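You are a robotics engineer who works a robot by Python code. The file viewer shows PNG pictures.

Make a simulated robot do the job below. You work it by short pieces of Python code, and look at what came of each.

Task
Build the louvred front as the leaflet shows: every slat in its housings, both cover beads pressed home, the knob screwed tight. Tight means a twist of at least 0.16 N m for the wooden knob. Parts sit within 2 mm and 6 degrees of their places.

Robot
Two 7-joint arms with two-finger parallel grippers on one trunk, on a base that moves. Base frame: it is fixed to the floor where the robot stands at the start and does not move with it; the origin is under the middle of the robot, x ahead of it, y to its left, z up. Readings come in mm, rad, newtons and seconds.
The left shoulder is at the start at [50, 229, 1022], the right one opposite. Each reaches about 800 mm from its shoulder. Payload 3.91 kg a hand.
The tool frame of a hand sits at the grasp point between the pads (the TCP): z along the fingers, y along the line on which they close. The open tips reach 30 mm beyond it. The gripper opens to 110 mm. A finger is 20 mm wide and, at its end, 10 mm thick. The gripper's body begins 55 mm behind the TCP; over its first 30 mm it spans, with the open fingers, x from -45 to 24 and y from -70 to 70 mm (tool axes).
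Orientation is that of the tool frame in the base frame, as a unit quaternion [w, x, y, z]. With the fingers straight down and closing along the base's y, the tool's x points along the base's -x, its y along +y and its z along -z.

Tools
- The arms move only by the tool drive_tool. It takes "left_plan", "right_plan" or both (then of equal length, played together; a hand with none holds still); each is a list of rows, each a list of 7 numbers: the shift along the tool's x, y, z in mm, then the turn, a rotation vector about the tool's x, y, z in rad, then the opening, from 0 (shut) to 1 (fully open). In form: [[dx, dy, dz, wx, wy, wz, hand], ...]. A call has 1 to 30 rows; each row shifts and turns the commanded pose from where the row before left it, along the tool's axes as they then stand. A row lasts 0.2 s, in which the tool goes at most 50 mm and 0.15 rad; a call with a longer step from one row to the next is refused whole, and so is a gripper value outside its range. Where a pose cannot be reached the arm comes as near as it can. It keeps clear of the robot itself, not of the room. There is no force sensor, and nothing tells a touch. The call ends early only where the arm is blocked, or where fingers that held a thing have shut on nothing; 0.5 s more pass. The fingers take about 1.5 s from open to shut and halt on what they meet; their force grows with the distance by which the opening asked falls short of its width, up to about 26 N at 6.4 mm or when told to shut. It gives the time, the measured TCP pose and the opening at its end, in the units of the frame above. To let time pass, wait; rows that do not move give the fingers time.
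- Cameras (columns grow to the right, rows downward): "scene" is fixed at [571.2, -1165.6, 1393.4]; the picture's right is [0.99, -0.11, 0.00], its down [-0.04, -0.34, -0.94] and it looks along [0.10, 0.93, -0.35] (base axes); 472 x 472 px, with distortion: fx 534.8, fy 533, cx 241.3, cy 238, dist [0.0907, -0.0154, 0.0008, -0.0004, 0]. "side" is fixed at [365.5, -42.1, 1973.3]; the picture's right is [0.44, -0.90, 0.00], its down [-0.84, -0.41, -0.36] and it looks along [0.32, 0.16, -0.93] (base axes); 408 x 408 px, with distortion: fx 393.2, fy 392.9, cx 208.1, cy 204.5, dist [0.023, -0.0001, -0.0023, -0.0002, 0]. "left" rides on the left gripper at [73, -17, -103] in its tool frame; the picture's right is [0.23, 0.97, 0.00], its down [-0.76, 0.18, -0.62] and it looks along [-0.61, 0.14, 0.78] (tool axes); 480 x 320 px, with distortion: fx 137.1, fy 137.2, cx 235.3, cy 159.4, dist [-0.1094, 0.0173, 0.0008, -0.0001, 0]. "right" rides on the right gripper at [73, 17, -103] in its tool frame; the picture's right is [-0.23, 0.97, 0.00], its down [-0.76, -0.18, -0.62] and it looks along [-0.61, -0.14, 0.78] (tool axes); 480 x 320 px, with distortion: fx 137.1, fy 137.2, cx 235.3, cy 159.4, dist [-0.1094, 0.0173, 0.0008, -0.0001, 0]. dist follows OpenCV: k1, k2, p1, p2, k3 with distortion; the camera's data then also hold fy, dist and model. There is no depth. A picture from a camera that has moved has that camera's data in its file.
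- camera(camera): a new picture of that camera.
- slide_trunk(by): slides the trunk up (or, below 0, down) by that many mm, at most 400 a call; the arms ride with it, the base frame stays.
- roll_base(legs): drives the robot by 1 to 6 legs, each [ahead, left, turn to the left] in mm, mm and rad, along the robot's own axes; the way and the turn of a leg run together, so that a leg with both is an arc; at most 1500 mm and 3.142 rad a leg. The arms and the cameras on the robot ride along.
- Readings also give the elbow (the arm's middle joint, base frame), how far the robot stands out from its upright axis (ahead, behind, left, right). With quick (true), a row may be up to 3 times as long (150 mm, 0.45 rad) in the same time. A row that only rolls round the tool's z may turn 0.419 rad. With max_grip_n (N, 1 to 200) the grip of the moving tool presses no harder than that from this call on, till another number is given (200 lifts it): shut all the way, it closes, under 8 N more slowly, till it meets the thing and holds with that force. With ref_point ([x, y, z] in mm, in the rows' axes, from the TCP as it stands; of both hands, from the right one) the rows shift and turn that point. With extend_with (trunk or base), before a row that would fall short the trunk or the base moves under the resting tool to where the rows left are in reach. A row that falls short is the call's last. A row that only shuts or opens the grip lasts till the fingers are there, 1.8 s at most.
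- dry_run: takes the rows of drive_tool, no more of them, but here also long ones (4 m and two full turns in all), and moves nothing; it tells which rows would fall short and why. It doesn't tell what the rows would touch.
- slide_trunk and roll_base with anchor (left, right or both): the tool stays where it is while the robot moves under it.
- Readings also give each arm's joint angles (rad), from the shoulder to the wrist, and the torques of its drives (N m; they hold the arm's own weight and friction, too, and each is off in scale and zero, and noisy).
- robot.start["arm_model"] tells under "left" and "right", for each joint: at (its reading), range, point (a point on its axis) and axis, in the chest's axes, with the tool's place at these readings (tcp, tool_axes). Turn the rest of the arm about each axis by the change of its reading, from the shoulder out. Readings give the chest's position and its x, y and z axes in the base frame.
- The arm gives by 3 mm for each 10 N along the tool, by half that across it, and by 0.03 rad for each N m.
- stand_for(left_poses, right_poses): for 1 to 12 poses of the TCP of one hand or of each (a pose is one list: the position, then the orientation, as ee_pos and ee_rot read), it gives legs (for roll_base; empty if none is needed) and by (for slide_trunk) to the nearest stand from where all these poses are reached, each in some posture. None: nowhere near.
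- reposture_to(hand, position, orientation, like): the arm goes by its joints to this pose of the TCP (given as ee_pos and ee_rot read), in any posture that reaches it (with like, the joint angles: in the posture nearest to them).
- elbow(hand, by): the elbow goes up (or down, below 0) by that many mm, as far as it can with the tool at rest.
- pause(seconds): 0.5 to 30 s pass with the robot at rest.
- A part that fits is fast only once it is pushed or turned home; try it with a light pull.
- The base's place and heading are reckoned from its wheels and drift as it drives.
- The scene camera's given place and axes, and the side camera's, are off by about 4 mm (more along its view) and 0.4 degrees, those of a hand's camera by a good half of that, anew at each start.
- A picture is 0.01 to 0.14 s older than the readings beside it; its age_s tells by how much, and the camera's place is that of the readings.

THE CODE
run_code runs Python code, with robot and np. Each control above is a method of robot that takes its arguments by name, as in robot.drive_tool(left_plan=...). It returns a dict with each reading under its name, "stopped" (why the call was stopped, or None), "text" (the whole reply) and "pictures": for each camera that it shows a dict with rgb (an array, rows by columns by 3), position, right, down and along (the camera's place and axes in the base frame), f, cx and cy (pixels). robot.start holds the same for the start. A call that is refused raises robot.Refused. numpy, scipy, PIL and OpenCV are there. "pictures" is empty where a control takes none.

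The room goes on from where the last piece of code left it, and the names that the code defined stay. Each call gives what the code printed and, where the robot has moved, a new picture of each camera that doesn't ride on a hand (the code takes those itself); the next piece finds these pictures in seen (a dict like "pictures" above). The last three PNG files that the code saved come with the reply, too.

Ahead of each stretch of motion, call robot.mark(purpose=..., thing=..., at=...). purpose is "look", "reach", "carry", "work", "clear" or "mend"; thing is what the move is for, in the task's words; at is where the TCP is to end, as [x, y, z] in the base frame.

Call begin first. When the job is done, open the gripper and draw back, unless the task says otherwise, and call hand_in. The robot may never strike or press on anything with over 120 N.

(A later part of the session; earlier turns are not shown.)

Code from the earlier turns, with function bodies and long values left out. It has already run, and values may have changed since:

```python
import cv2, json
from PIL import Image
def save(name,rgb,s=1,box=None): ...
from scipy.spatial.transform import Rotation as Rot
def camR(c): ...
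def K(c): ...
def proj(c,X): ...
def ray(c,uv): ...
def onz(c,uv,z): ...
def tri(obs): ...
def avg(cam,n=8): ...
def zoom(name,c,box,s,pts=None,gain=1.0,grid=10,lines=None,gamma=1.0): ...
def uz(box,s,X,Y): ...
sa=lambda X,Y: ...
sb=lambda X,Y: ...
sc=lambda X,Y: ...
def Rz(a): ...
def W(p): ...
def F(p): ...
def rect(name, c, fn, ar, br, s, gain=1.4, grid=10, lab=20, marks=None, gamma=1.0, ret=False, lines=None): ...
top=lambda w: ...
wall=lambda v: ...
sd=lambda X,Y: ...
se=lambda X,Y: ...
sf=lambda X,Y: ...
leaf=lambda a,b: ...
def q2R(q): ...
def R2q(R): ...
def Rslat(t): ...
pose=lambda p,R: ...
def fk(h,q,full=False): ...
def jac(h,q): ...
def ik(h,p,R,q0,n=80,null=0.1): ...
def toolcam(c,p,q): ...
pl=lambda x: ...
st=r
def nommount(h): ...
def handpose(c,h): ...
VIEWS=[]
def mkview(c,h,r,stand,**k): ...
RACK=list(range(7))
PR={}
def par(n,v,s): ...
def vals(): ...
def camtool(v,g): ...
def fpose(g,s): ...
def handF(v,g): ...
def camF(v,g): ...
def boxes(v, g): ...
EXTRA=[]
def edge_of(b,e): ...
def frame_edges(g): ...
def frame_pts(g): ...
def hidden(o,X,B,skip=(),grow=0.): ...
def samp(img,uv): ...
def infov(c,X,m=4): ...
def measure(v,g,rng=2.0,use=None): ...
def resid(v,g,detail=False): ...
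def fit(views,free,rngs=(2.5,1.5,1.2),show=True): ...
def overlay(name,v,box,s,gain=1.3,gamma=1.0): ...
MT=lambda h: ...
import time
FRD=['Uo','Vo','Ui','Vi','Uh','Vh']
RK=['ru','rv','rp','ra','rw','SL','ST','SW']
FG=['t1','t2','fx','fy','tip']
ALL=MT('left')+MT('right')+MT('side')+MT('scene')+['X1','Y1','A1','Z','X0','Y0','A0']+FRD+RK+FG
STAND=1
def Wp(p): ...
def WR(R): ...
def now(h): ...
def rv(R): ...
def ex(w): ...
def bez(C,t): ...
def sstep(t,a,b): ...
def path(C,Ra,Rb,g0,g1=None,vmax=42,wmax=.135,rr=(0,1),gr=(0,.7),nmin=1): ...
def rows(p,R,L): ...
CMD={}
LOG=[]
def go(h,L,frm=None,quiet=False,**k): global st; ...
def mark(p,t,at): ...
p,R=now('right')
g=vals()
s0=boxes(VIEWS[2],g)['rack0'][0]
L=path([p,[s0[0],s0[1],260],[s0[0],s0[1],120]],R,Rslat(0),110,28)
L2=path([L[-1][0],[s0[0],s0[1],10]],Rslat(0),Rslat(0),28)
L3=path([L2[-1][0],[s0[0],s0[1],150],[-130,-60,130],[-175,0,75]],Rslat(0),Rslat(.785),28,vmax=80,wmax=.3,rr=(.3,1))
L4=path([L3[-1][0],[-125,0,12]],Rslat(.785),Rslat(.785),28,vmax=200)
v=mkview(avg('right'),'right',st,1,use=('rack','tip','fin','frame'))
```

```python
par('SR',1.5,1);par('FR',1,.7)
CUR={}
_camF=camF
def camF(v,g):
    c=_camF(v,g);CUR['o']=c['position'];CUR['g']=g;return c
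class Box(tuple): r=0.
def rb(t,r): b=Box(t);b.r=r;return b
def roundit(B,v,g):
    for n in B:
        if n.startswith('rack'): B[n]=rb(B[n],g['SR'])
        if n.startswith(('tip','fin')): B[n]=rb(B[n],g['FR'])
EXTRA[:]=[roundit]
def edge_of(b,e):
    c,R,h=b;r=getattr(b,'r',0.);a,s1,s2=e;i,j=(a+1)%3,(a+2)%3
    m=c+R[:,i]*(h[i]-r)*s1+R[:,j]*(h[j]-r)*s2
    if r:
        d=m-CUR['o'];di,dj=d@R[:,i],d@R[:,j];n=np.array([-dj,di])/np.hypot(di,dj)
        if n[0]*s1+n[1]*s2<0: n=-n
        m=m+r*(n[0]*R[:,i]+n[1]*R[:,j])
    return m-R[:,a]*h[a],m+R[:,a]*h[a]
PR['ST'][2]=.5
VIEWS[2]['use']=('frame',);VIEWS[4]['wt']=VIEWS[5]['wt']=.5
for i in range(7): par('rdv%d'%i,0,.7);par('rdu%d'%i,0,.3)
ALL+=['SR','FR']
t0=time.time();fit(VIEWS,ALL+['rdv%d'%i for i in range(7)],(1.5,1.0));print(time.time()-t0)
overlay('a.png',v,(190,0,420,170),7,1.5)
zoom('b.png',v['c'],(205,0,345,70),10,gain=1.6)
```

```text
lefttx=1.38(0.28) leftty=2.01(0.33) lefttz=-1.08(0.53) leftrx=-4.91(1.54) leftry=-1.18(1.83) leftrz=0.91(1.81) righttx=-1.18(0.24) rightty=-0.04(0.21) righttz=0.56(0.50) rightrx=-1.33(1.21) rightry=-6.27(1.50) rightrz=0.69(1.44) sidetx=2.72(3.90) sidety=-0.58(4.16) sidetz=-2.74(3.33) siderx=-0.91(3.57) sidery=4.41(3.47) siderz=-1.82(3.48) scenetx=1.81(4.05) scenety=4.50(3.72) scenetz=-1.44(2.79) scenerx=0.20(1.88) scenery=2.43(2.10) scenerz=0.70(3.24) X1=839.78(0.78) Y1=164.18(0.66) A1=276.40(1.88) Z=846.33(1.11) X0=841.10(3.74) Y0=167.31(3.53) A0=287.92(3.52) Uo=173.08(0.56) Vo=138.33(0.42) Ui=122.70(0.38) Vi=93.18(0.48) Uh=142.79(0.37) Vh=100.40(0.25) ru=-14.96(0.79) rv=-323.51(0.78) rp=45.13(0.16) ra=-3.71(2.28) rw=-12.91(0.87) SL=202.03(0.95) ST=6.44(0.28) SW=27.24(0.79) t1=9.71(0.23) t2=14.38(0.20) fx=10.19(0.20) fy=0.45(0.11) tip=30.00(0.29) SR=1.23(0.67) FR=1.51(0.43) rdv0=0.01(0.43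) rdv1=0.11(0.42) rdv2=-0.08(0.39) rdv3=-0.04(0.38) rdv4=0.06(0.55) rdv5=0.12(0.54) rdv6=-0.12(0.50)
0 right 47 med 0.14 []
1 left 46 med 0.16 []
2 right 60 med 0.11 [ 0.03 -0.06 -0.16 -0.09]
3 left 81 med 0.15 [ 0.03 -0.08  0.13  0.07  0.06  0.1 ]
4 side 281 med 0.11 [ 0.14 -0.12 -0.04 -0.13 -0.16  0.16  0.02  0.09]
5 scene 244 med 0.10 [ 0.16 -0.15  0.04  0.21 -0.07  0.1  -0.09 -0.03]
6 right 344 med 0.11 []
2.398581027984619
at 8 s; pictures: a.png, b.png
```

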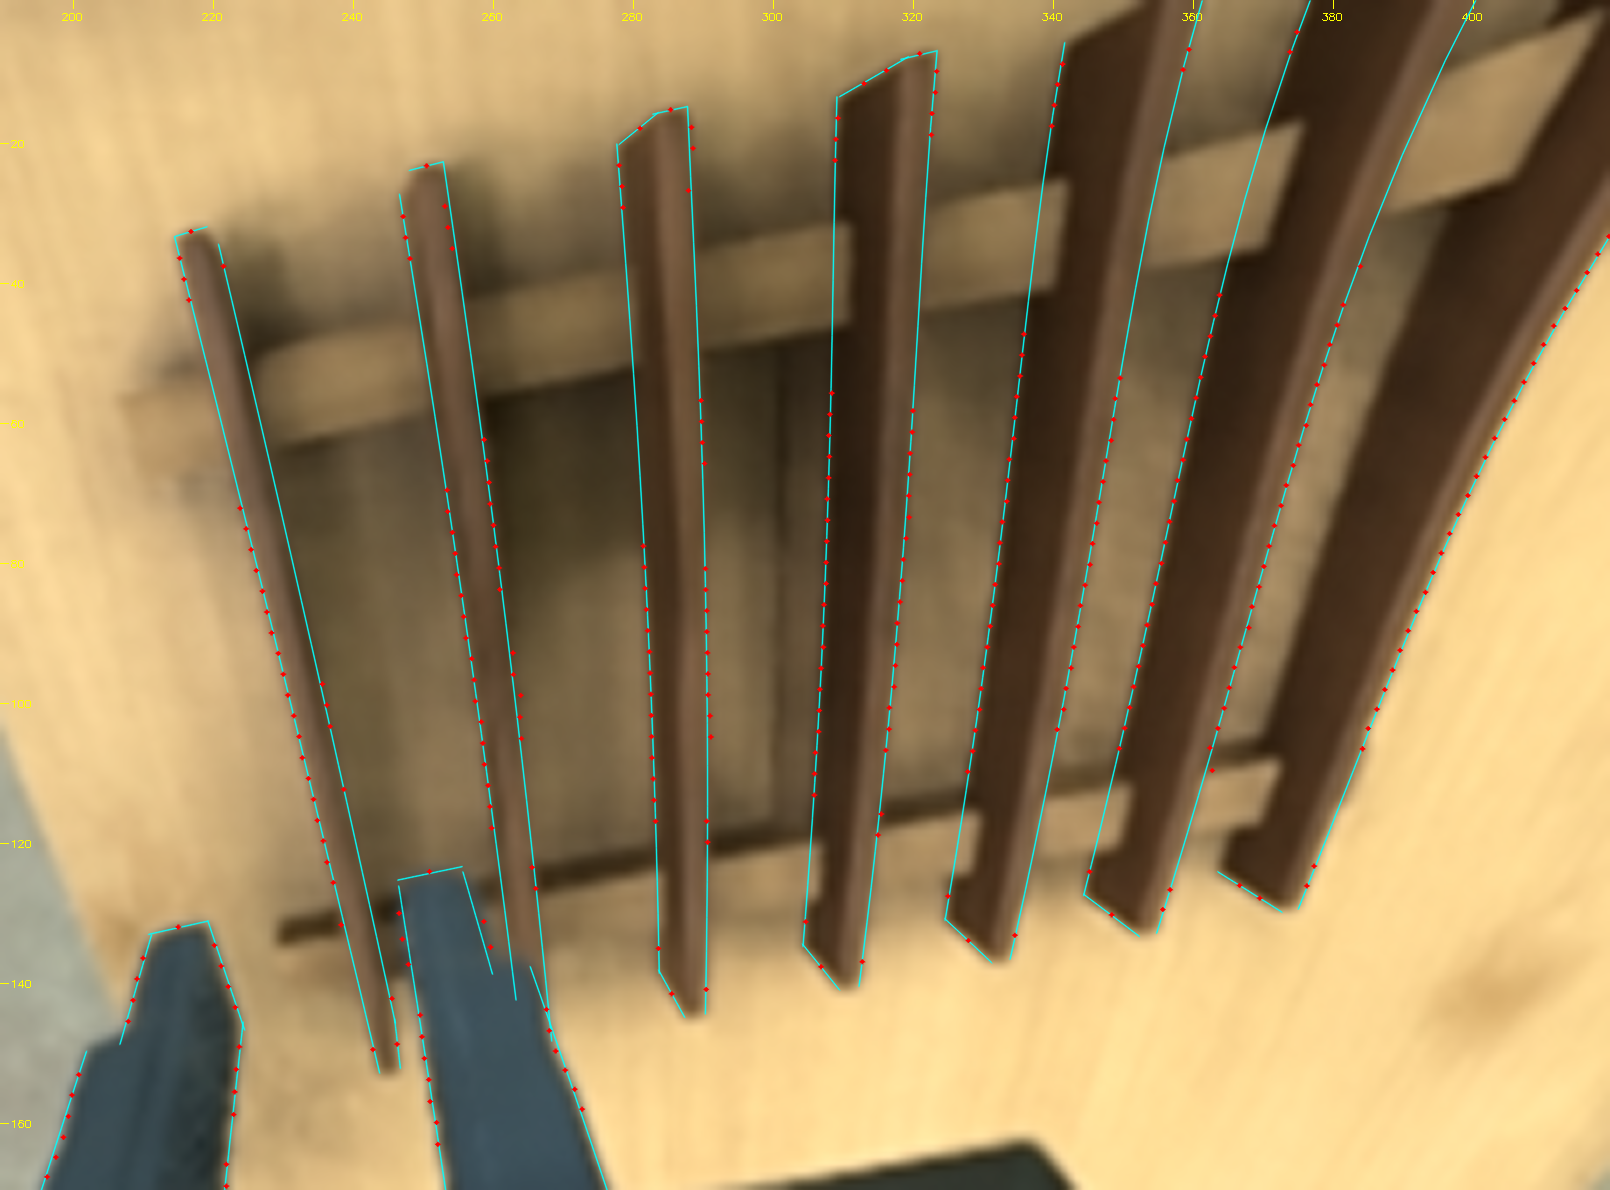

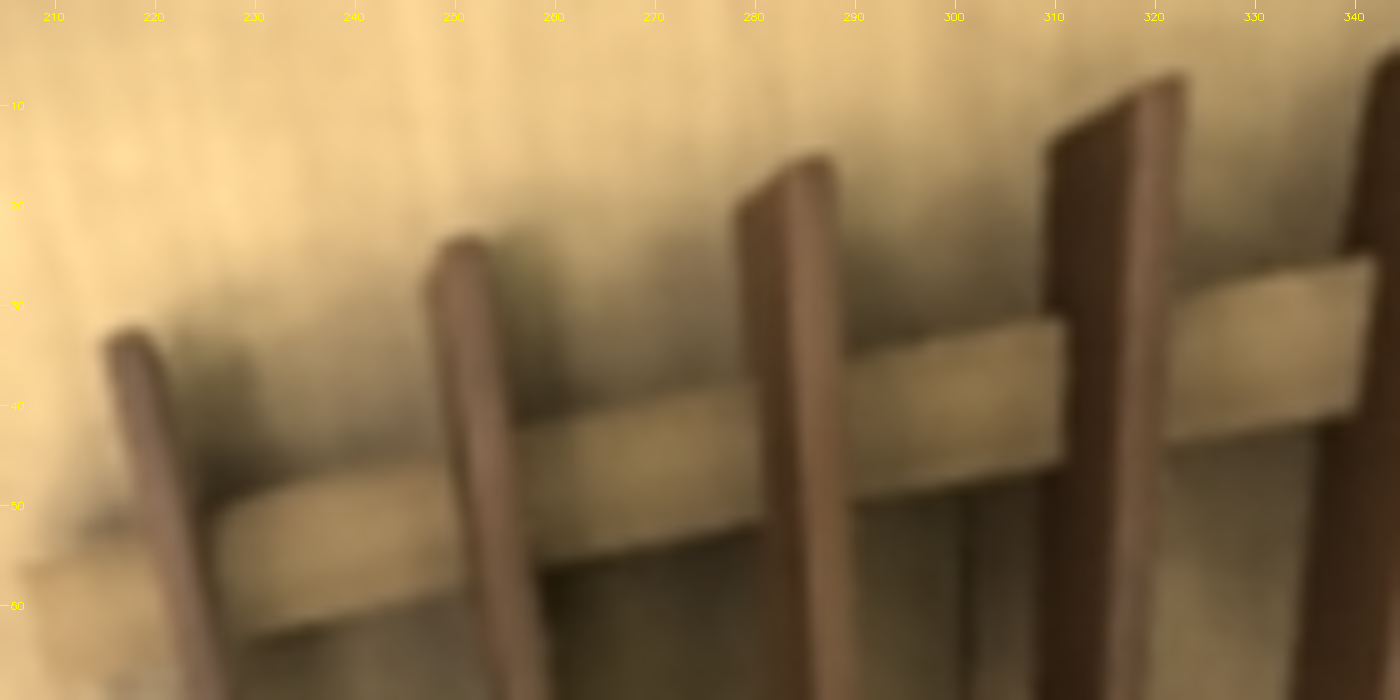

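```python
def rackpose(i,d):
    g=vals();b=boxes(dict(rack=[i],h='side',placed=[],held=None),g)['rack%d'%i]
    return np.array([b[0][0],b[0][1],g['rw']-d+30]),b[1]@Rslat(0)
pg,Rg=rackpose(0,7);p,R=now('right')
go('right',path([p,pg+[0,0,50],pg],R,Rg,28,vmax=35),frm=(p,R))
v=mkview(avg('right'),'right',st,1,use=('rack','tip','fin'))
fit(VIEWS,ALL,(2,1.2,1.0));print(rackpose(0,7),now('right'))
overlay('a.png',v,(160,0,480,190),5,1.5)
```

```text
t 9.3 n 5 stop None at [-151.5  -323.67   10.26] err(tool) [-0.68 -1.15 -0.17] rot mrad [-0.74 -1.47 -3.81] read-cam [ 0.09  2.77 -1.8 ] w 28.2 
   q [1.639, 1.316, -1.988, 2.143, -1.754, 1.267, -0.716] tq [8.99, -1.2, 5.42, 0.81, -0.15, -0.05, 0.1] chest [358.7, 25.6, 1141.3]
lefttx=1.68(0.25) leftty=2.16(0.32) lefttz=-1.21(0.51) leftrx=-4.06(1.40) leftry=-2.70(1.60) leftrz=1.68(1.78) righttx=-0.90(0.21) rightty=0.22(0.16) righttz=0.47(0.47) rightrx=0.09(0.72) rightry=-7.69(1.13) rightrz=1.63(1.39) sidetx=2.56(3.86) sidety=-0.88(4.13) sidetz=-2.42(3.24) siderx=-0.09(3.51) sidery=4.04(3.38) siderz=-1.60(3.45) scenetx=1.39(4.04) scenety=3.93(3.52) scenetz=-0.95(2.72) scenerx=0.20(1.84) scenery=2.13(2.04) scenerz=0.39(3.22) X1=840.50(0.64) Y1=163.74(0.56) A1=275.08(1.81) Z=846.26(0.88) X0=841.70(3.64) Y0=168.20(3.40) A0=288.68(3.46) Uo=173.26(0.49) Vo=138.42(0.39) Ui=122.86(0.33) Vi=93.28(0.47) Uh=142.93(0.30) Vh=100.46(0.22) ru=-15.13(0.74) rv=-323.70(0.63) rp=45.21(0.08) ra=-2.11(2.02) rw=-13.08(0.77) SL=203.46(0.60) ST=6.59(0.22) SW=27.70(0.59) t1=9.82(0.20) t2=14.42(0.17) fx=10.31(0.19) fy=0.51(0.09) tip=30.01(0.29) SR=1.46(0.58) FR=1.74(0.40)
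0 right 46 med 0.15 []
1 left 46 med 0.16 []
2 right 60 med 0.12 [ 0.02 -0.11 -0.12 -0.11]
3 left 81 med 0.16 [ 0.05 -0.09  0.11  0.1   0.03  0.08]
4 side 284 med 0.12 [ 0.18 -0.16 -0.01 -0.12 -0.18  0.11  0.    0.1 ]
5 scene 235 med 0.12 [ 0.28 -0.15  0.09  0.22 -0.04  0.08 -0.1  -0.02]
6 right 351 med 0.14 []
7 right 366 med 0.16 []
(array([-150.78, -323.4 ,    9.92]), array([[ 0.,  1.,  0.],
       [ 1., -0.,  0.],
       [ 0.,  0., -1.]])) (array([-151.64, -323.24,   10.34]), array([[-0.,  1.,  0.],
       [ 1.,  0., -0.],
       [-0.,  0., -1.]]))
at 9 s; pictures: scene, side, a.png
```

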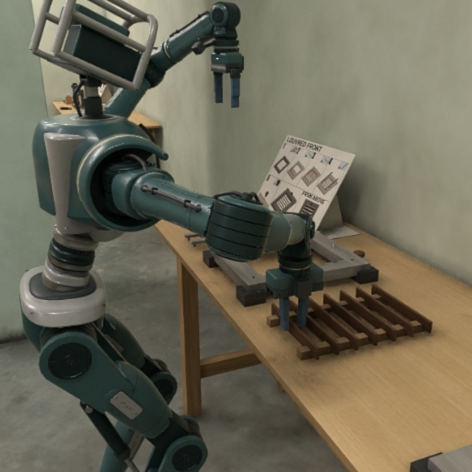

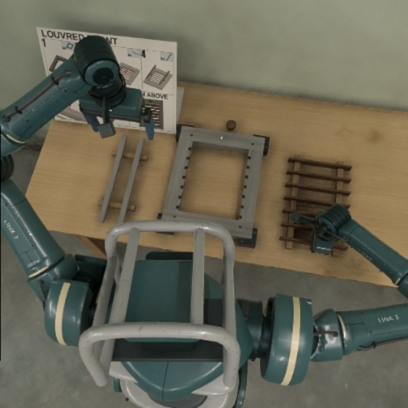

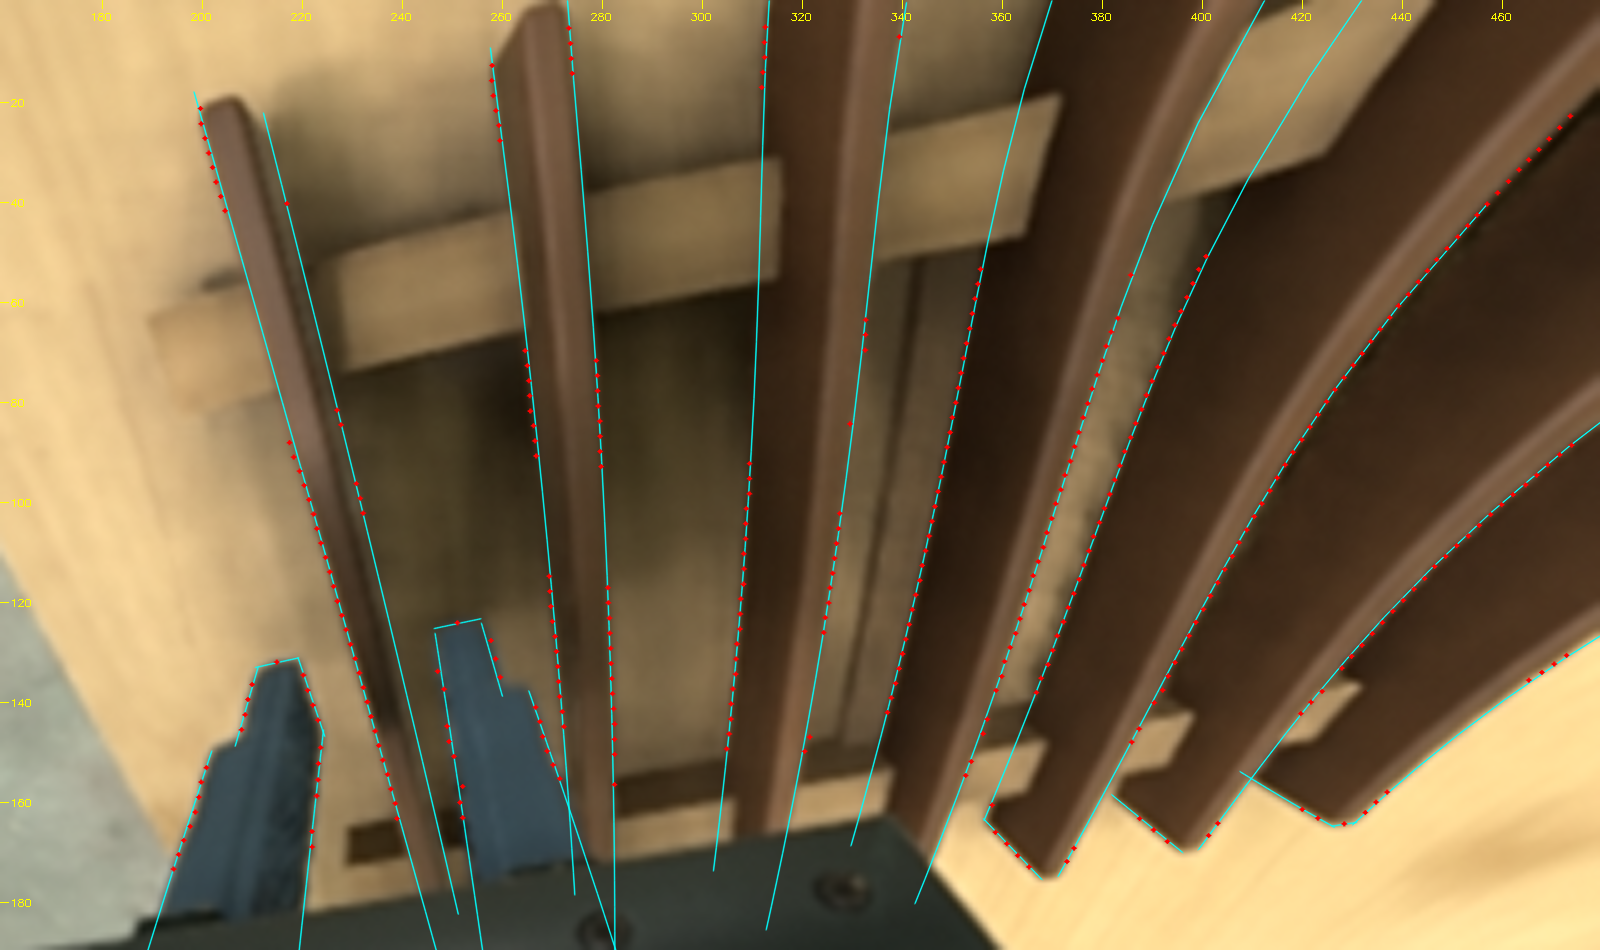

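```python
for l in LOG:
    s_=l['st'];h=l['h'];p,R=fk(h,s_[h+'_joint angles']);A=np.array(s_['chest axes']).T;o,Rf=fpose(vals(),1)
    print('fk',(A@p+s_['chest position']-o)@Rf,'read',(np.array(s_[h+'_ee_pos'])-o)@Rf, s_['chest axes'],s_['robot x, y, heading'])
for v in VIEWS[6:]: print('cam',handF(v,vals())[0],1000*rv(v['R'].T@v['rR']))
def handF(v,g):
    o,R=fpose(g,v['stand']);n='v%d'%v['id'];p,Q=(v['p']-o)@R,R.T@v['R']
    if n+'tx' in g: p=p+[g[n+'t'+a] for a in'xyz'];Q=cv2.Rodrigues(np.array([g[n+'r'+a] for a in'xyz'])/1000)[0]@Q
    return p,Q
def vfree(v,st_=.8,sr=1.5):
    n='v%d'%v['id']
    for a in'xyz':
        if n+'t'+a not in PR: par(n+'t'+a,0,st_);par(n+'r'+a,0,sr)
        PR[n+'t'+a][2]=st_;PR[n+'r'+a][2]=sr
    return MT(n)
VF=sum([vfree(VIEWS[i]) for i in(2,3,6,7)],[])
PR['v7ty'][0]=1.5
fit(VIEWS,ALL+VF,(2,1.2,1.0))
overlay('a.png',VIEWS[7],(160,0,480,190),5,1.5)
```

```text
fk [-149.28 -327.67  114.73] read [-148.82 -327.01  115.14] [[0.9608, 0.2773, 0.0], [-0.2773, 0.9608, 0.0], [0.0, 0.0, 1.0]] [361.4, 25.5, 0.282]
fk [-149.91 -323.01   10.48] read [-148.87 -323.15   12.14] [[0.9608, 0.2773, 0.0], [-0.2773, 0.9608, 0.0], [0.0, 0.0, 1.0]] [361.4, 25.5, 0.282]
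cam [-150.32 -326.25  115.81] [-2.58 -0.72 -0.26]
cam [-151.64 -323.24   10.34] [-2.06  1.08 -0.1 ]
lefttx=1.48(0.30) leftty=2.18(0.40) lefttz=-1.10(0.53) leftrx=-3.39(2.05) leftry=-1.91(2.38) leftrz=0.97(2.00) righttx=-0.94(0.23) rightty=-0.06(0.19) righttz=0.70(0.49) rightrx=-2.20(1.15) rightry=-8.45(1.53) rightrz=1.32(1.40) sidetx=2.27(3.91) sidety=-0.56(4.13) sidetz=-2.24(3.25) siderx=-0.21(3.46) sidery=4.10(3.48) siderz=-1.97(3.48) scenetx=1.90(4.05) scenety=3.59(3.72) scenetz=-0.45(2.85) scenerx=-0.12(1.92) scenery=2.23(2.11) scenerz=0.85(3.23) X1=840.53(0.87) Y1=164.19(0.84) A1=276.01(2.02) Z=846.14(1.12) X0=841.47(3.73) Y0=168.22(3.52) A0=287.42(3.51) Uo=173.33(0.56) Vo=138.46(0.44) Ui=122.91(0.39) Vi=93.31(0.49) Uh=143.01(0.38) Vh=100.51(0.27) ru=-15.09(0.80) rv=-324.75(0.90) rp=45.17(0.15) ra=-1.24(2.18) rw=-12.11(0.82) SL=202.70(0.78) ST=6.58(0.21) SW=28.16(0.44) t1=9.73(0.21) t2=14.38(0.17) fx=10.25(0.19) fy=0.46(0.09) tip=30.00(0.29) SR=1.85(0.46) FR=1.63(0.41) v2tx=-0.26(0.67) v2ty=-0.33(0.68) v2tz=-0.22(0.70) v2rx=-0.62(1.34) v2ry=0.20(1.36) v2rz=0.25(1.38) v3tx=0.05(0.73) v3ty=0.51(0.73) v3tz=0.36(0.72) v3rx=0.63(1.39) v3ry=-0.50(1.42) v3rz=-0.56(1.39) v6tx=0.12(0.54) v6ty=-0.90(0.57) v6tz=0.08(0.58) v6rx=-0.59(1.38) v6ry=-0.77(1.30) v6rz=1.18(1.16) v7tx=0.63(0.53) v7ty=0.72(0.56) v7tz=0.24(0.60) v7rx=-0.10(1.30) v7ry=-0.07(1.18) v7rz=-1.23(1.15)
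0 right 48 med 0.13 []
1 left 46 med 0.15 []
2 right 60 med 0.12 [ 0.02 -0.05 -0.12 -0.1 ]
3 left 81 med 0.16 [ 0.03 -0.06  0.09  0.07  0.06  0.08]
4 side 281 med 0.13 [ 0.14 -0.1  -0.05 -0.12 -0.13  0.15  0.04  0.08]
5 scene 232 med 0.11 [ 0.1  -0.15  0.05  0.18 -0.09  0.13 -0.06 -0.03]
6 right 347 med 0.12 []
7 right 371 med 0.14 []
at 9 s; pictures: a.png
```

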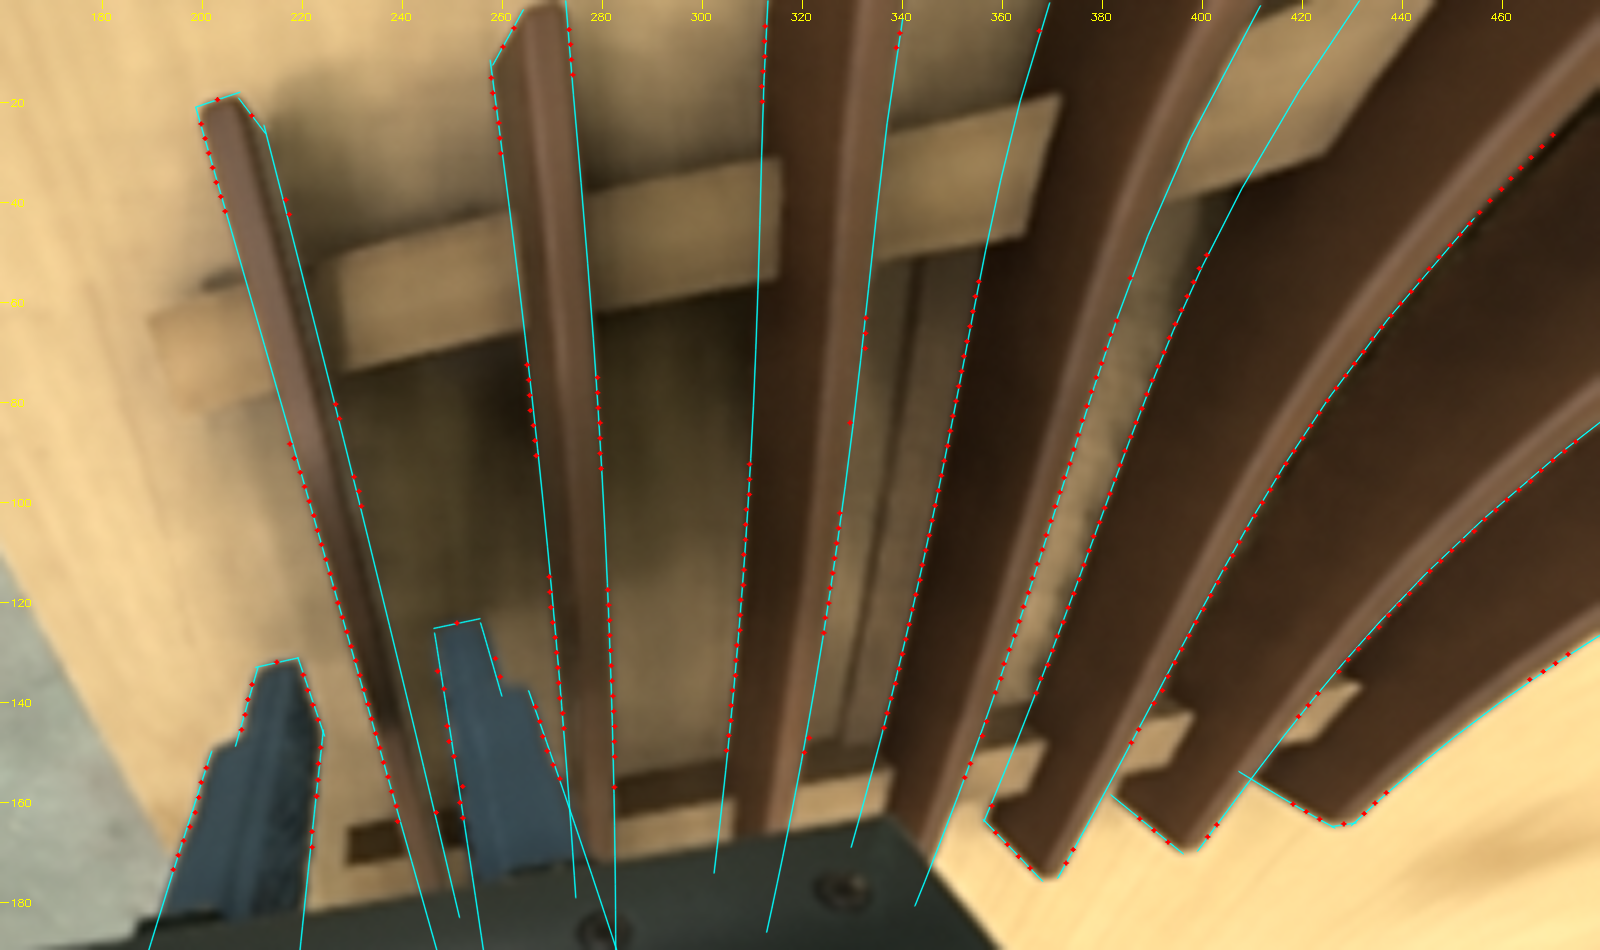

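```python
def fuse(c,h,s_):
    p,R=handpose(c,h);pf,Rf_=fk(h,s_[h+'_joint angles']);A=np.array(s_['chest axes']).T
    pf=A@pf+s_['chest position'];Rf_=A@Rf_;pr=np.array(s_[h+'_ee_pos']);Rr=q2R(s_[h+'_ee_rot'])
    return (p+pr+pf)/3,R@ex((rv(R.T@Rr)+rv(R.T@Rf_))/3)
for v,l in zip(VIEWS[6:8],LOG): v['p'],v['R']=fuse(v['c'],'right',l['st'])
def look(h,**k):
    c=avg(h,4);v=mkview(c,h,st,STAND,**k);v['p'],v['R']=fuse(c,h,st);vfree(v,.6,1.3);v['cmd']=CMD.get(h);return v
p,R=CMD['right']
go('right',[(p,R,0)])
def heldbox(B,v,g):
    n=v.get('held')
    if n and n[0]=='s':
        p,R=handF(v,g);Q=cv2.Rodrigues(np.array([g[n+'r'+a] for a in'xyz'])/1000)[0]
        c=np.array([0,g[n+'ty'],30-g[n+'tz']])+Q@[g[n+'tx'],0,g['SW']/2]
        B['held']=rb((p+R@c,R@Q,np.array([g['SL'],g['ST'],g['SW']])/2),g['SR'])
EXTRA[:]=[roundit,heldbox]
def hpar(n,x,d,sx=1.5,sd=.7):
    par(n+'tx',x,sx);par(n+'ty',0,.3);par(n+'tz',d,sd);par(n+'rx',0,15);par(n+'ry',0,4);par(n+'rz',0,3);return MT(n)
HF=hpar('s0',-2,7.2)
v=look('right',use=('rack','held'),held='s0',rack=list(range(1,7)))
fit([v],vfree(v,1.5,3)+HF,(2,1.2,1.0));print(handF(v,vals())[0],handF(VIEWS[7],vals())[0])
overlay('a.png',v,(160,0,320,190),6,1.5)
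zoom('b.png',avg('scene',4),(255,280,345,370),10,gain=2)
```

```text
t 10.0 n 1 stop None at [-150.61 -323.31   12.08] err(tool) [-0.32 -0.26 -1.99] rot mrad [-1.63 -0.59 -4.29] read-cam [-0.29  0.4  -0.68] w 6.0 
   q [1.641, 1.318, -1.986, 2.143, -1.752, 1.269, -0.717] tq [9.33, -0.48, 5.47, 0.91, -0.04, 0.14, 0.06] chest [358.7, 25.5, 1141.3]
v8tx=-1.18(0.10) v8ty=1.17(0.34) v8tz=-1.50(0.35) v8rx=-1.46(1.67) v8ry=0.39(1.51) v8rz=-1.61(1.17) s0tx=-1.79(0.24) s0ty=0.03(0.19) s0tz=7.24(0.66) s0rx=-5.19(10.74) s0ry=0.15(3.95) s0rz=0.57(2.24)
8 right 336 med 0.12 []
[-151.44 -322.41   10.69] [-149.96 -322.7    11.35]
at 10 s; pictures: scene, side, a.png, b.png
```

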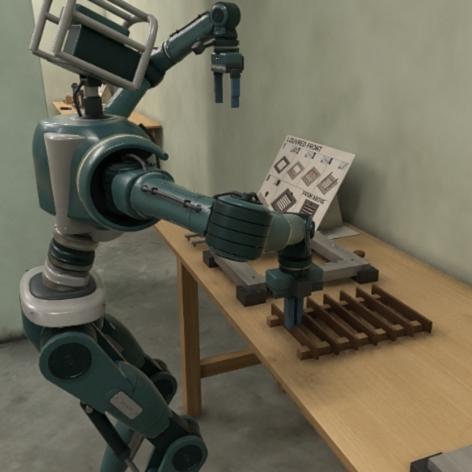

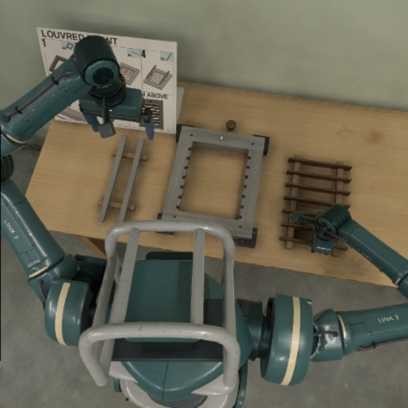

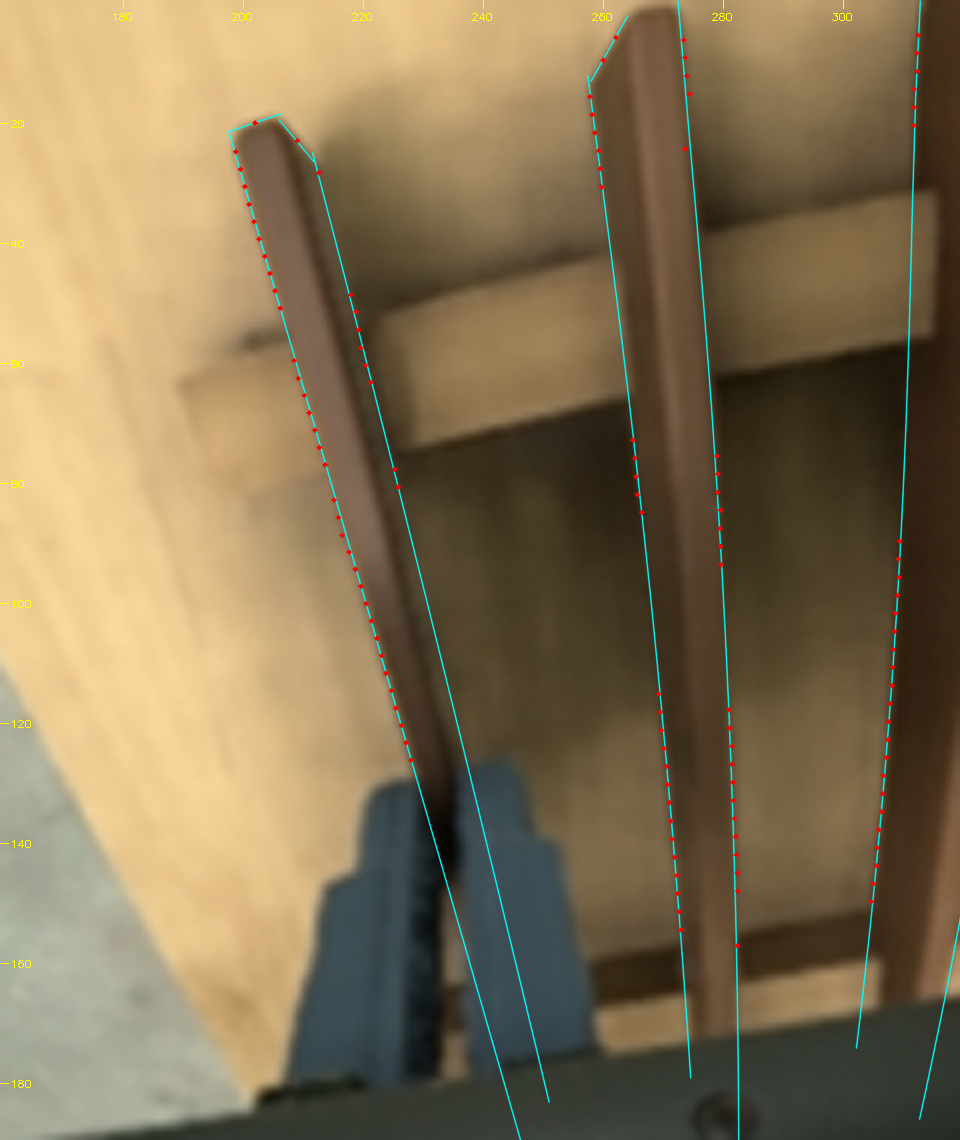

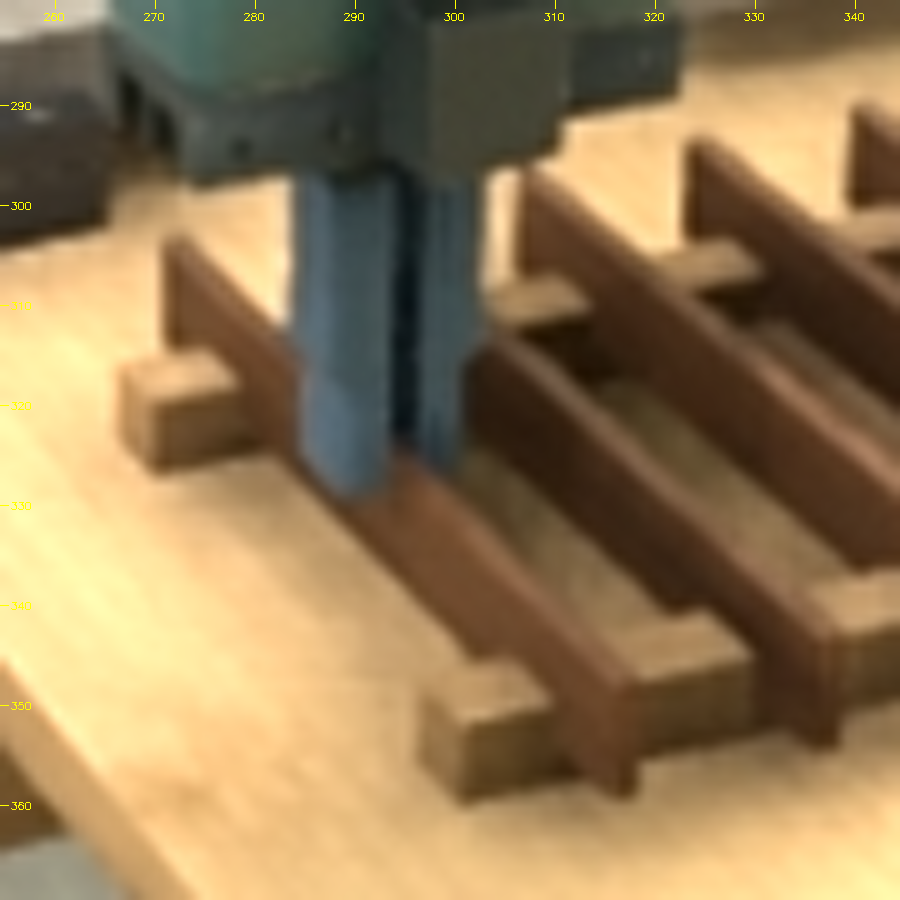

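```python
RACK.remove(0);par('TH',785,40);par('SD',31,3)
def mouth(i): g=vals();return np.array([g['um']+(i-3)*g['pitch'],0,0])
def inspose(i,sb,n,t=None,dn=0):
    g=vals();th=g['TH']/1000;t=th if t is None else t;Rs=Rslat(t);A=Rslat(th)
    Q=ex(np.array([0,g[n+'ry'],g[n+'rz']])/1000);R=Rs@Q.T
    b=np.array([0,g[n+'ty'],30-g[n+'tz']])+ex(np.array([g[n+'r'+a] for a in'xyz'])/1000)@[g[n+'tx'],0,g['SW']]
    return mouth(i)+A[:,2]*sb+A[:,1]*dn-R@b,R
p,R=CMD['right'];pe,Re=inspose(0,-25,'s0',.74);pe=pe+[0,0,35];print(pe)
p1=p+[0,0,24]
L=[(p+[0,0,8],R,0),(p1,R,0)]+path([p1,p1+[0,0,95],[-125,-60,125],pe],R,Re,0,rr=(.25,1))
print(len(L),robot.dry_run(right_plan=rows(p,R,L))['text'])
mark("carry","first slat",inspose(0,8,'s0')[0])
go('right',L)
v=look('right',use=('frame','held'),held='s0');measure(v,vals(),2)
save('a.png',v['c']['rgb'],3)
overlay('b.png',v,(100,0,400,190),5,1.3)
```

```text
[-164.43    1.79   90.17]
13 every row is in reach
t 13.0 n 13 stop None at [-165.96    1.45   91.55] err(tool) [-0.35 -0.19 -2.04] rot mrad [-2.42 -0.92 -2.25] read-cam [-0.07  0.32  1.36] w 5.9 
   q [1.682, 0.094, -1.899, 2.293, -2.281, 1.728, 0.679] tq [12.38, -0.32, 5.68, 0.44, -0.53, 0.61, 0.11] chest [359.5, 25.0, 1143.6]
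at 13 s; pictures: scene, side, a.png, b.png
```

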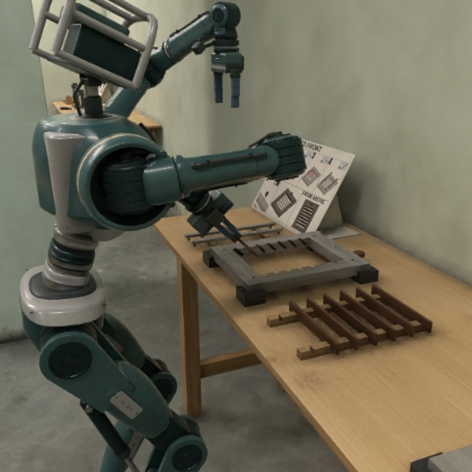

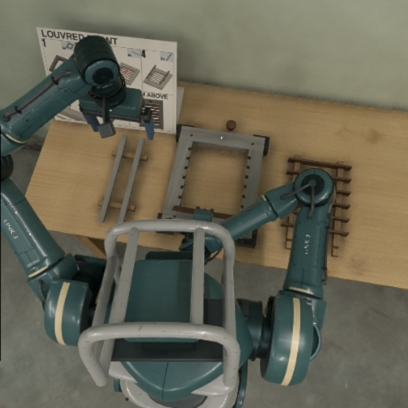

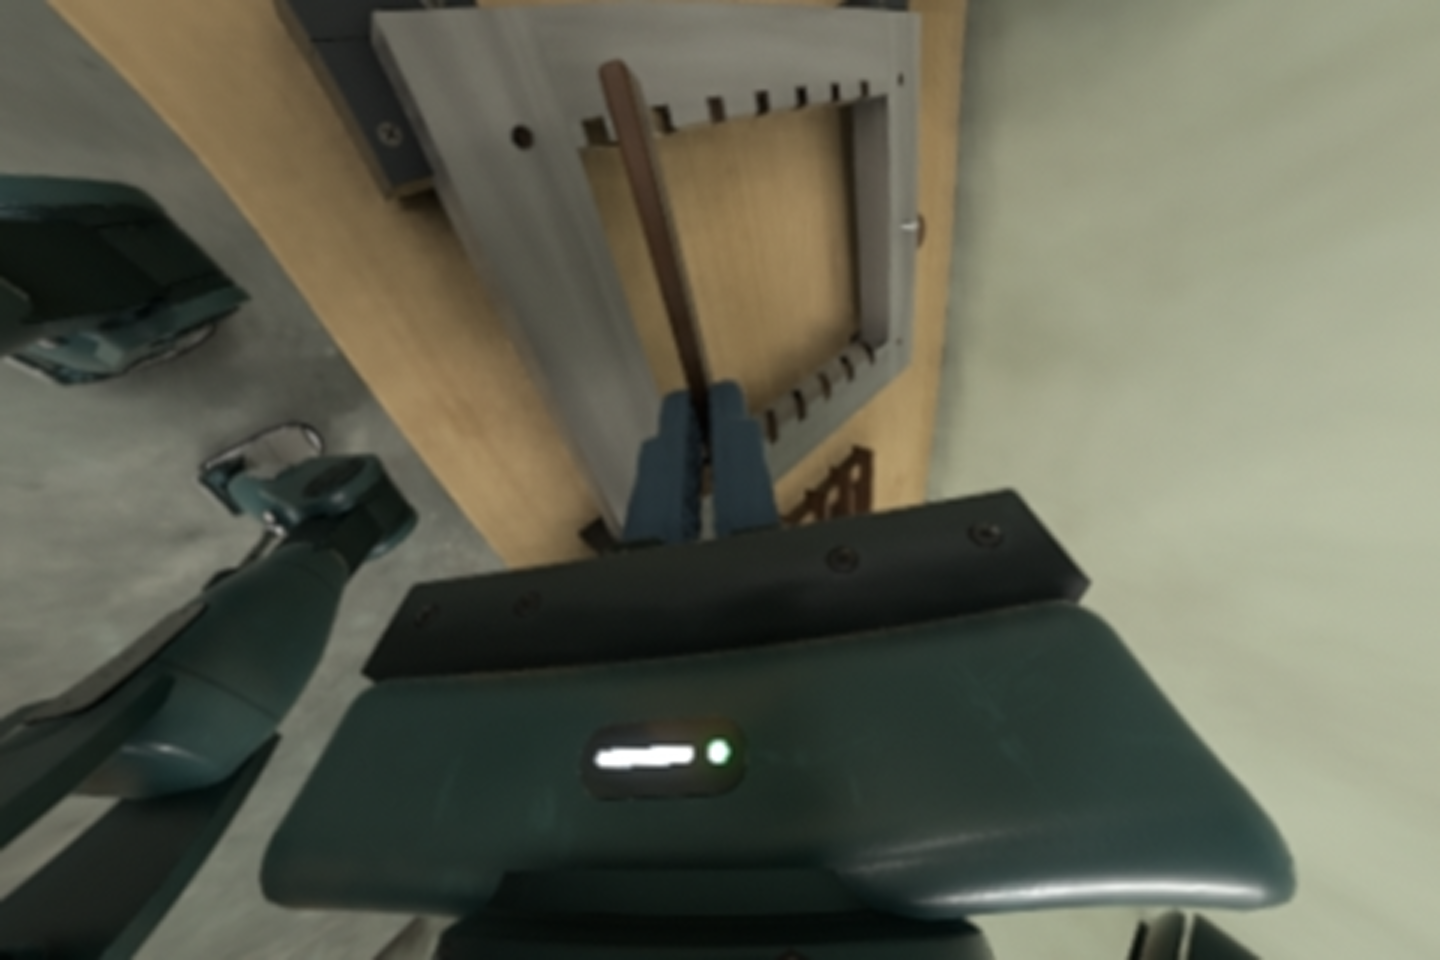

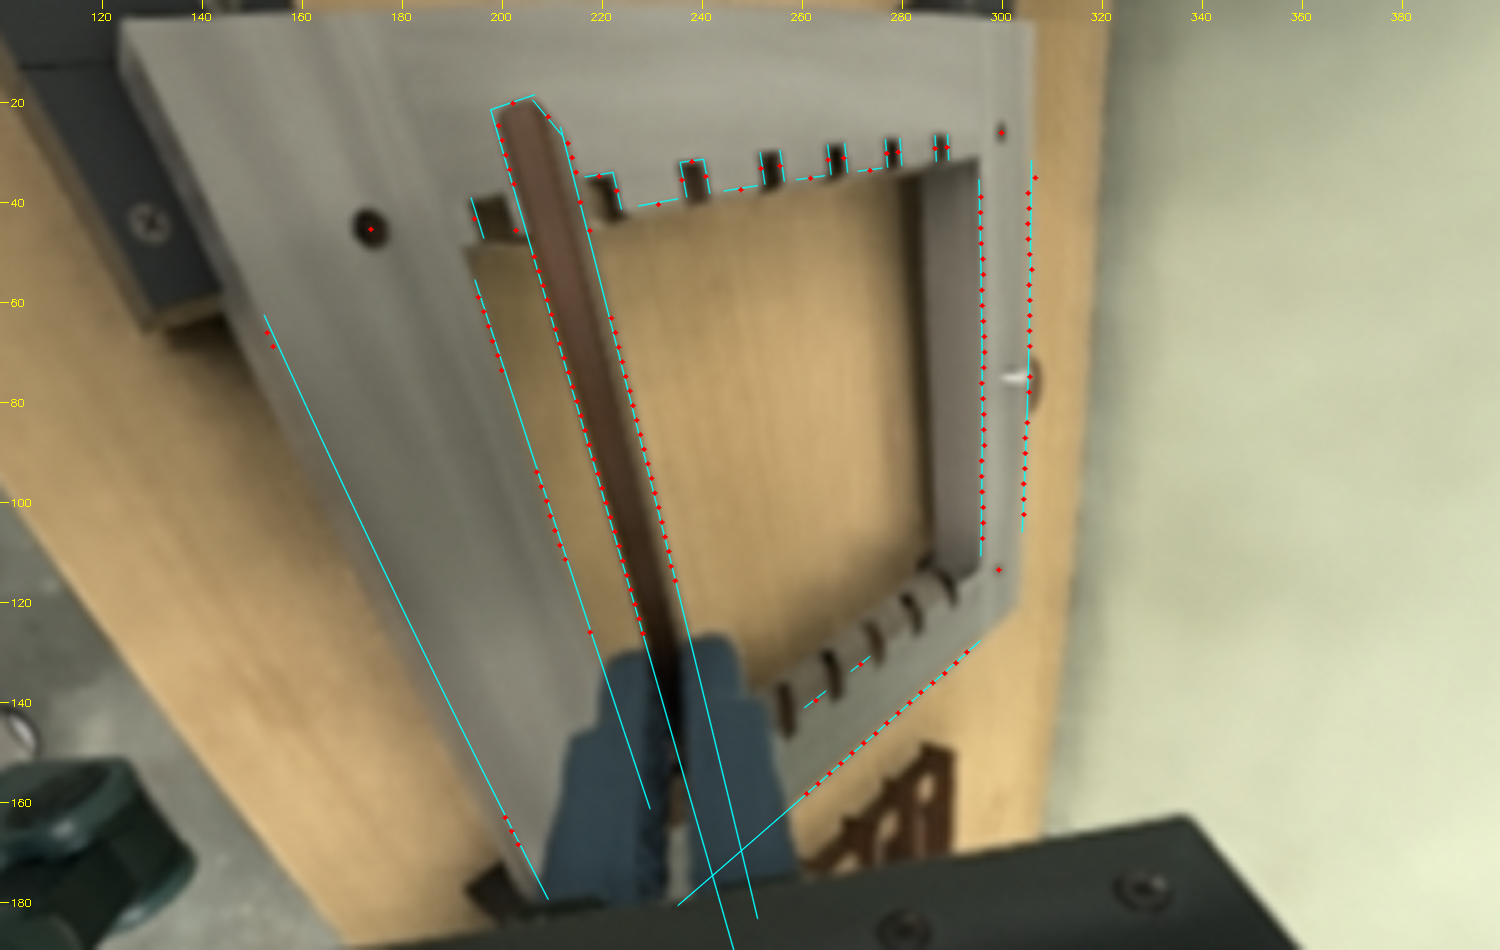

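```python
_fe=frame_edges
def frame_edges(g):
    E=_fe(g);th=g['TH']/1000;d=np.array([np.sin(th),0,-np.cos(th)]);o=CUR['o']
    for s in(-1,1):
        if s*o[1]<20 and abs(o[2])<700:
            for i in range(1,7):
                u=g['um']+(i-3)*g['pitch'];m=g['mw']/2
                for k,sg in(('ml',-1),('mu',1)):
                    a=np.array([u+sg*m,s*g['Vi'],0]);E[k,s,i]=(a+d*(5-3*sg),a+d*(26-3*sg))
    return E
SLT=['um','pitch','mw','Vs','TH']
VF=sum([vfree(VIEWS[i],.6,1.3) for i in(6,7,8,9)],[])+sum([vfree(VIEWS[i],1,1.6) for i in(2,3)],[])
t0=time.time();fit(VIEWS,ALL+SLT+VF+HF,(1.5,1.0));print(time.time()-t0)
g=vals();print(handF(v,g)[0],v['cmd'][0],1000*rv(v['cmd'][1].T@handF(v,g)[1]))
overlay('a.png',v,(160,10,310,170),7,1.3)
ftop=lambda w:(lambda u,v_:np.c_[u,v_,0*u+w]);fwall=lambda v_:(lambda u,w:np.c_[u,0*u+v_,w])
def slotlines(g):
    th=g['TH']/1000;d=np.array([np.sin(th),-np.cos(th)]);m=g['mw']/2
    return [[np.array([mouth(i)[0]+s*m,0]),np.array([mouth(i)[0]+s*m,0])+d*(g['SD']-s*m*d[0])] for i in range(7) for s in(-1,1)]
im=[rect(None,camF(v,g),ftop(0),(-160,20),(115,80),8,gain=1.5,grid=5,lab=10),rect(None,camF(v,g),fwall(-g['Vi']),(-60,120),(10,-35),8,gain=1.8,grid=5,lab=10,lines=slotlines(g)),rect(None,camF(VIEWS[5],g),fwall(g['Vi']),(-60,120),(10,-35),8,gain=1.8,grid=5,lab=10,lines=slotlines(g))]
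Image.fromarray(np.vstack(im)).save('b.png')
```

```text
lefttx=1.34(0.29) leftty=2.13(0.38) lefttz=-1.11(0.52) leftrx=-2.95(1.97) leftry=-0.83(2.29) leftrz=0.09(1.89) righttx=-0.81(0.20) rightty=-0.05(0.16) righttz=1.00(0.45) rightrx=-1.48(0.94) rightry=-9.56(1.15) rightrz=0.59(1.20) sidetx=2.44(3.88) sidety=-0.29(4.12) sidetz=-2.26(3.24) siderx=-0.85(3.47) sidery=4.43(3.42) siderz=-2.11(3.46) scenetx=2.42(4.04) scenety=3.97(3.64) scenetz=-0.30(2.79) scenerx=-0.07(1.78) scenery=2.68(2.05) scenerz=1.23(3.22) X1=840.23(0.65) Y1=163.75(0.55) A1=278.38(1.51) Z=846.69(0.77) X0=840.87(3.68) Y0=167.53(3.48) A0=286.55(3.45) Uo=173.18(0.44) Vo=138.08(0.40) Ui=122.83(0.32) Vi=93.13(0.28) Uh=142.88(0.31) Vh=100.61(0.22) ru=-14.72(0.65) rv=-324.58(0.61) rp=45.06(0.14) ra=-1.70(1.71) rw=-11.94(0.65) SL=202.33(0.70) ST=6.61(0.19) SW=28.15(0.36) t1=9.72(0.20) t2=14.37(0.17) fx=10.24(0.19) fy=0.46(0.09) tip=30.08(0.29) SR=1.92(0.40) FR=1.57(0.40) um=-10.04(0.33) pitch=34.04(0.15) mw=9.41(0.42) Vs=101.99(0.34) TH=786.55(25.58) v6tx=0.23(0.36) v6ty=-0.45(0.40) v6tz=0.73(0.43) v6rx=-0.33(1.20) v6ry=-1.32(1.12) v6rz=1.29(0.98) v7tx=0.15(0.34) v7ty=0.04(0.38) v7tz=0.18(0.39) v7rx=0.07(1.10) v7ry=0.19(1.01) v7rz=-0.87(0.92) v8tx=-0.21(0.34) v8ty=0.44(0.39) v8tz=-0.70(0.40) v8rx=-0.30(1.12) v8ry=0.35(1.05) v8rz=-0.17(0.99) v9tx=0.51(0.48) v9ty=0.06(0.50) v9tz=0.01(0.49) v9rx=0.14(1.14) v9ry=0.38(1.13) v9rz=-0.38(1.12) v2tx=-0.59(0.69) v2ty=-0.58(0.72) v2tz=-0.05(0.80) v2rx=-0.64(1.39) v2ry=0.41(1.41) v2rz=0.74(1.40) v3tx=-0.00(0.84) v3ty=0.37(0.81) v3tz=0.64(0.83) v3rx=0.23(1.45) v3ry=-0.35(1.50) v3rz=-0.09(1.45) s0tx=-1.74(0.44) s0ty=0.08(0.18) s0tz=7.20(0.66) s0rx=-6.51(8.01) s0ry=-0.02(3.94) s0rz=1.11(2.10)
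0 right 48 med 0.13 []
1 left 46 med 0.16 []
2 right 60 med 0.12 [-0.05  0.   -0.04 -0.14]
3 left 82 med 0.14 [-0.04 -0.03  0.08  0.04  0.11  0.09]
4 side 281 med 0.12 [ 0.15 -0.04 -0.14 -0.14 -0.05  0.2   0.02  0.06]
5 scene 243 med 0.11 [ 0.01 -0.11 -0.    0.17 -0.09  0.17 -0.06 -0.03]
6 right 344 med 0.12 []
7 right 364 med 0.13 []
8 right 334 med 0.13 []
9 right 169 med 0.12 [ 0.02 -0.02 -0.14 -0.19  0.03  0.09]
5.8403706550598145
[-164.37    1.89   90.58] [-164.43    1.79   90.17] [-0.19 -3.07 -1.02]
at 13 s; pictures: a.png, b.png
```

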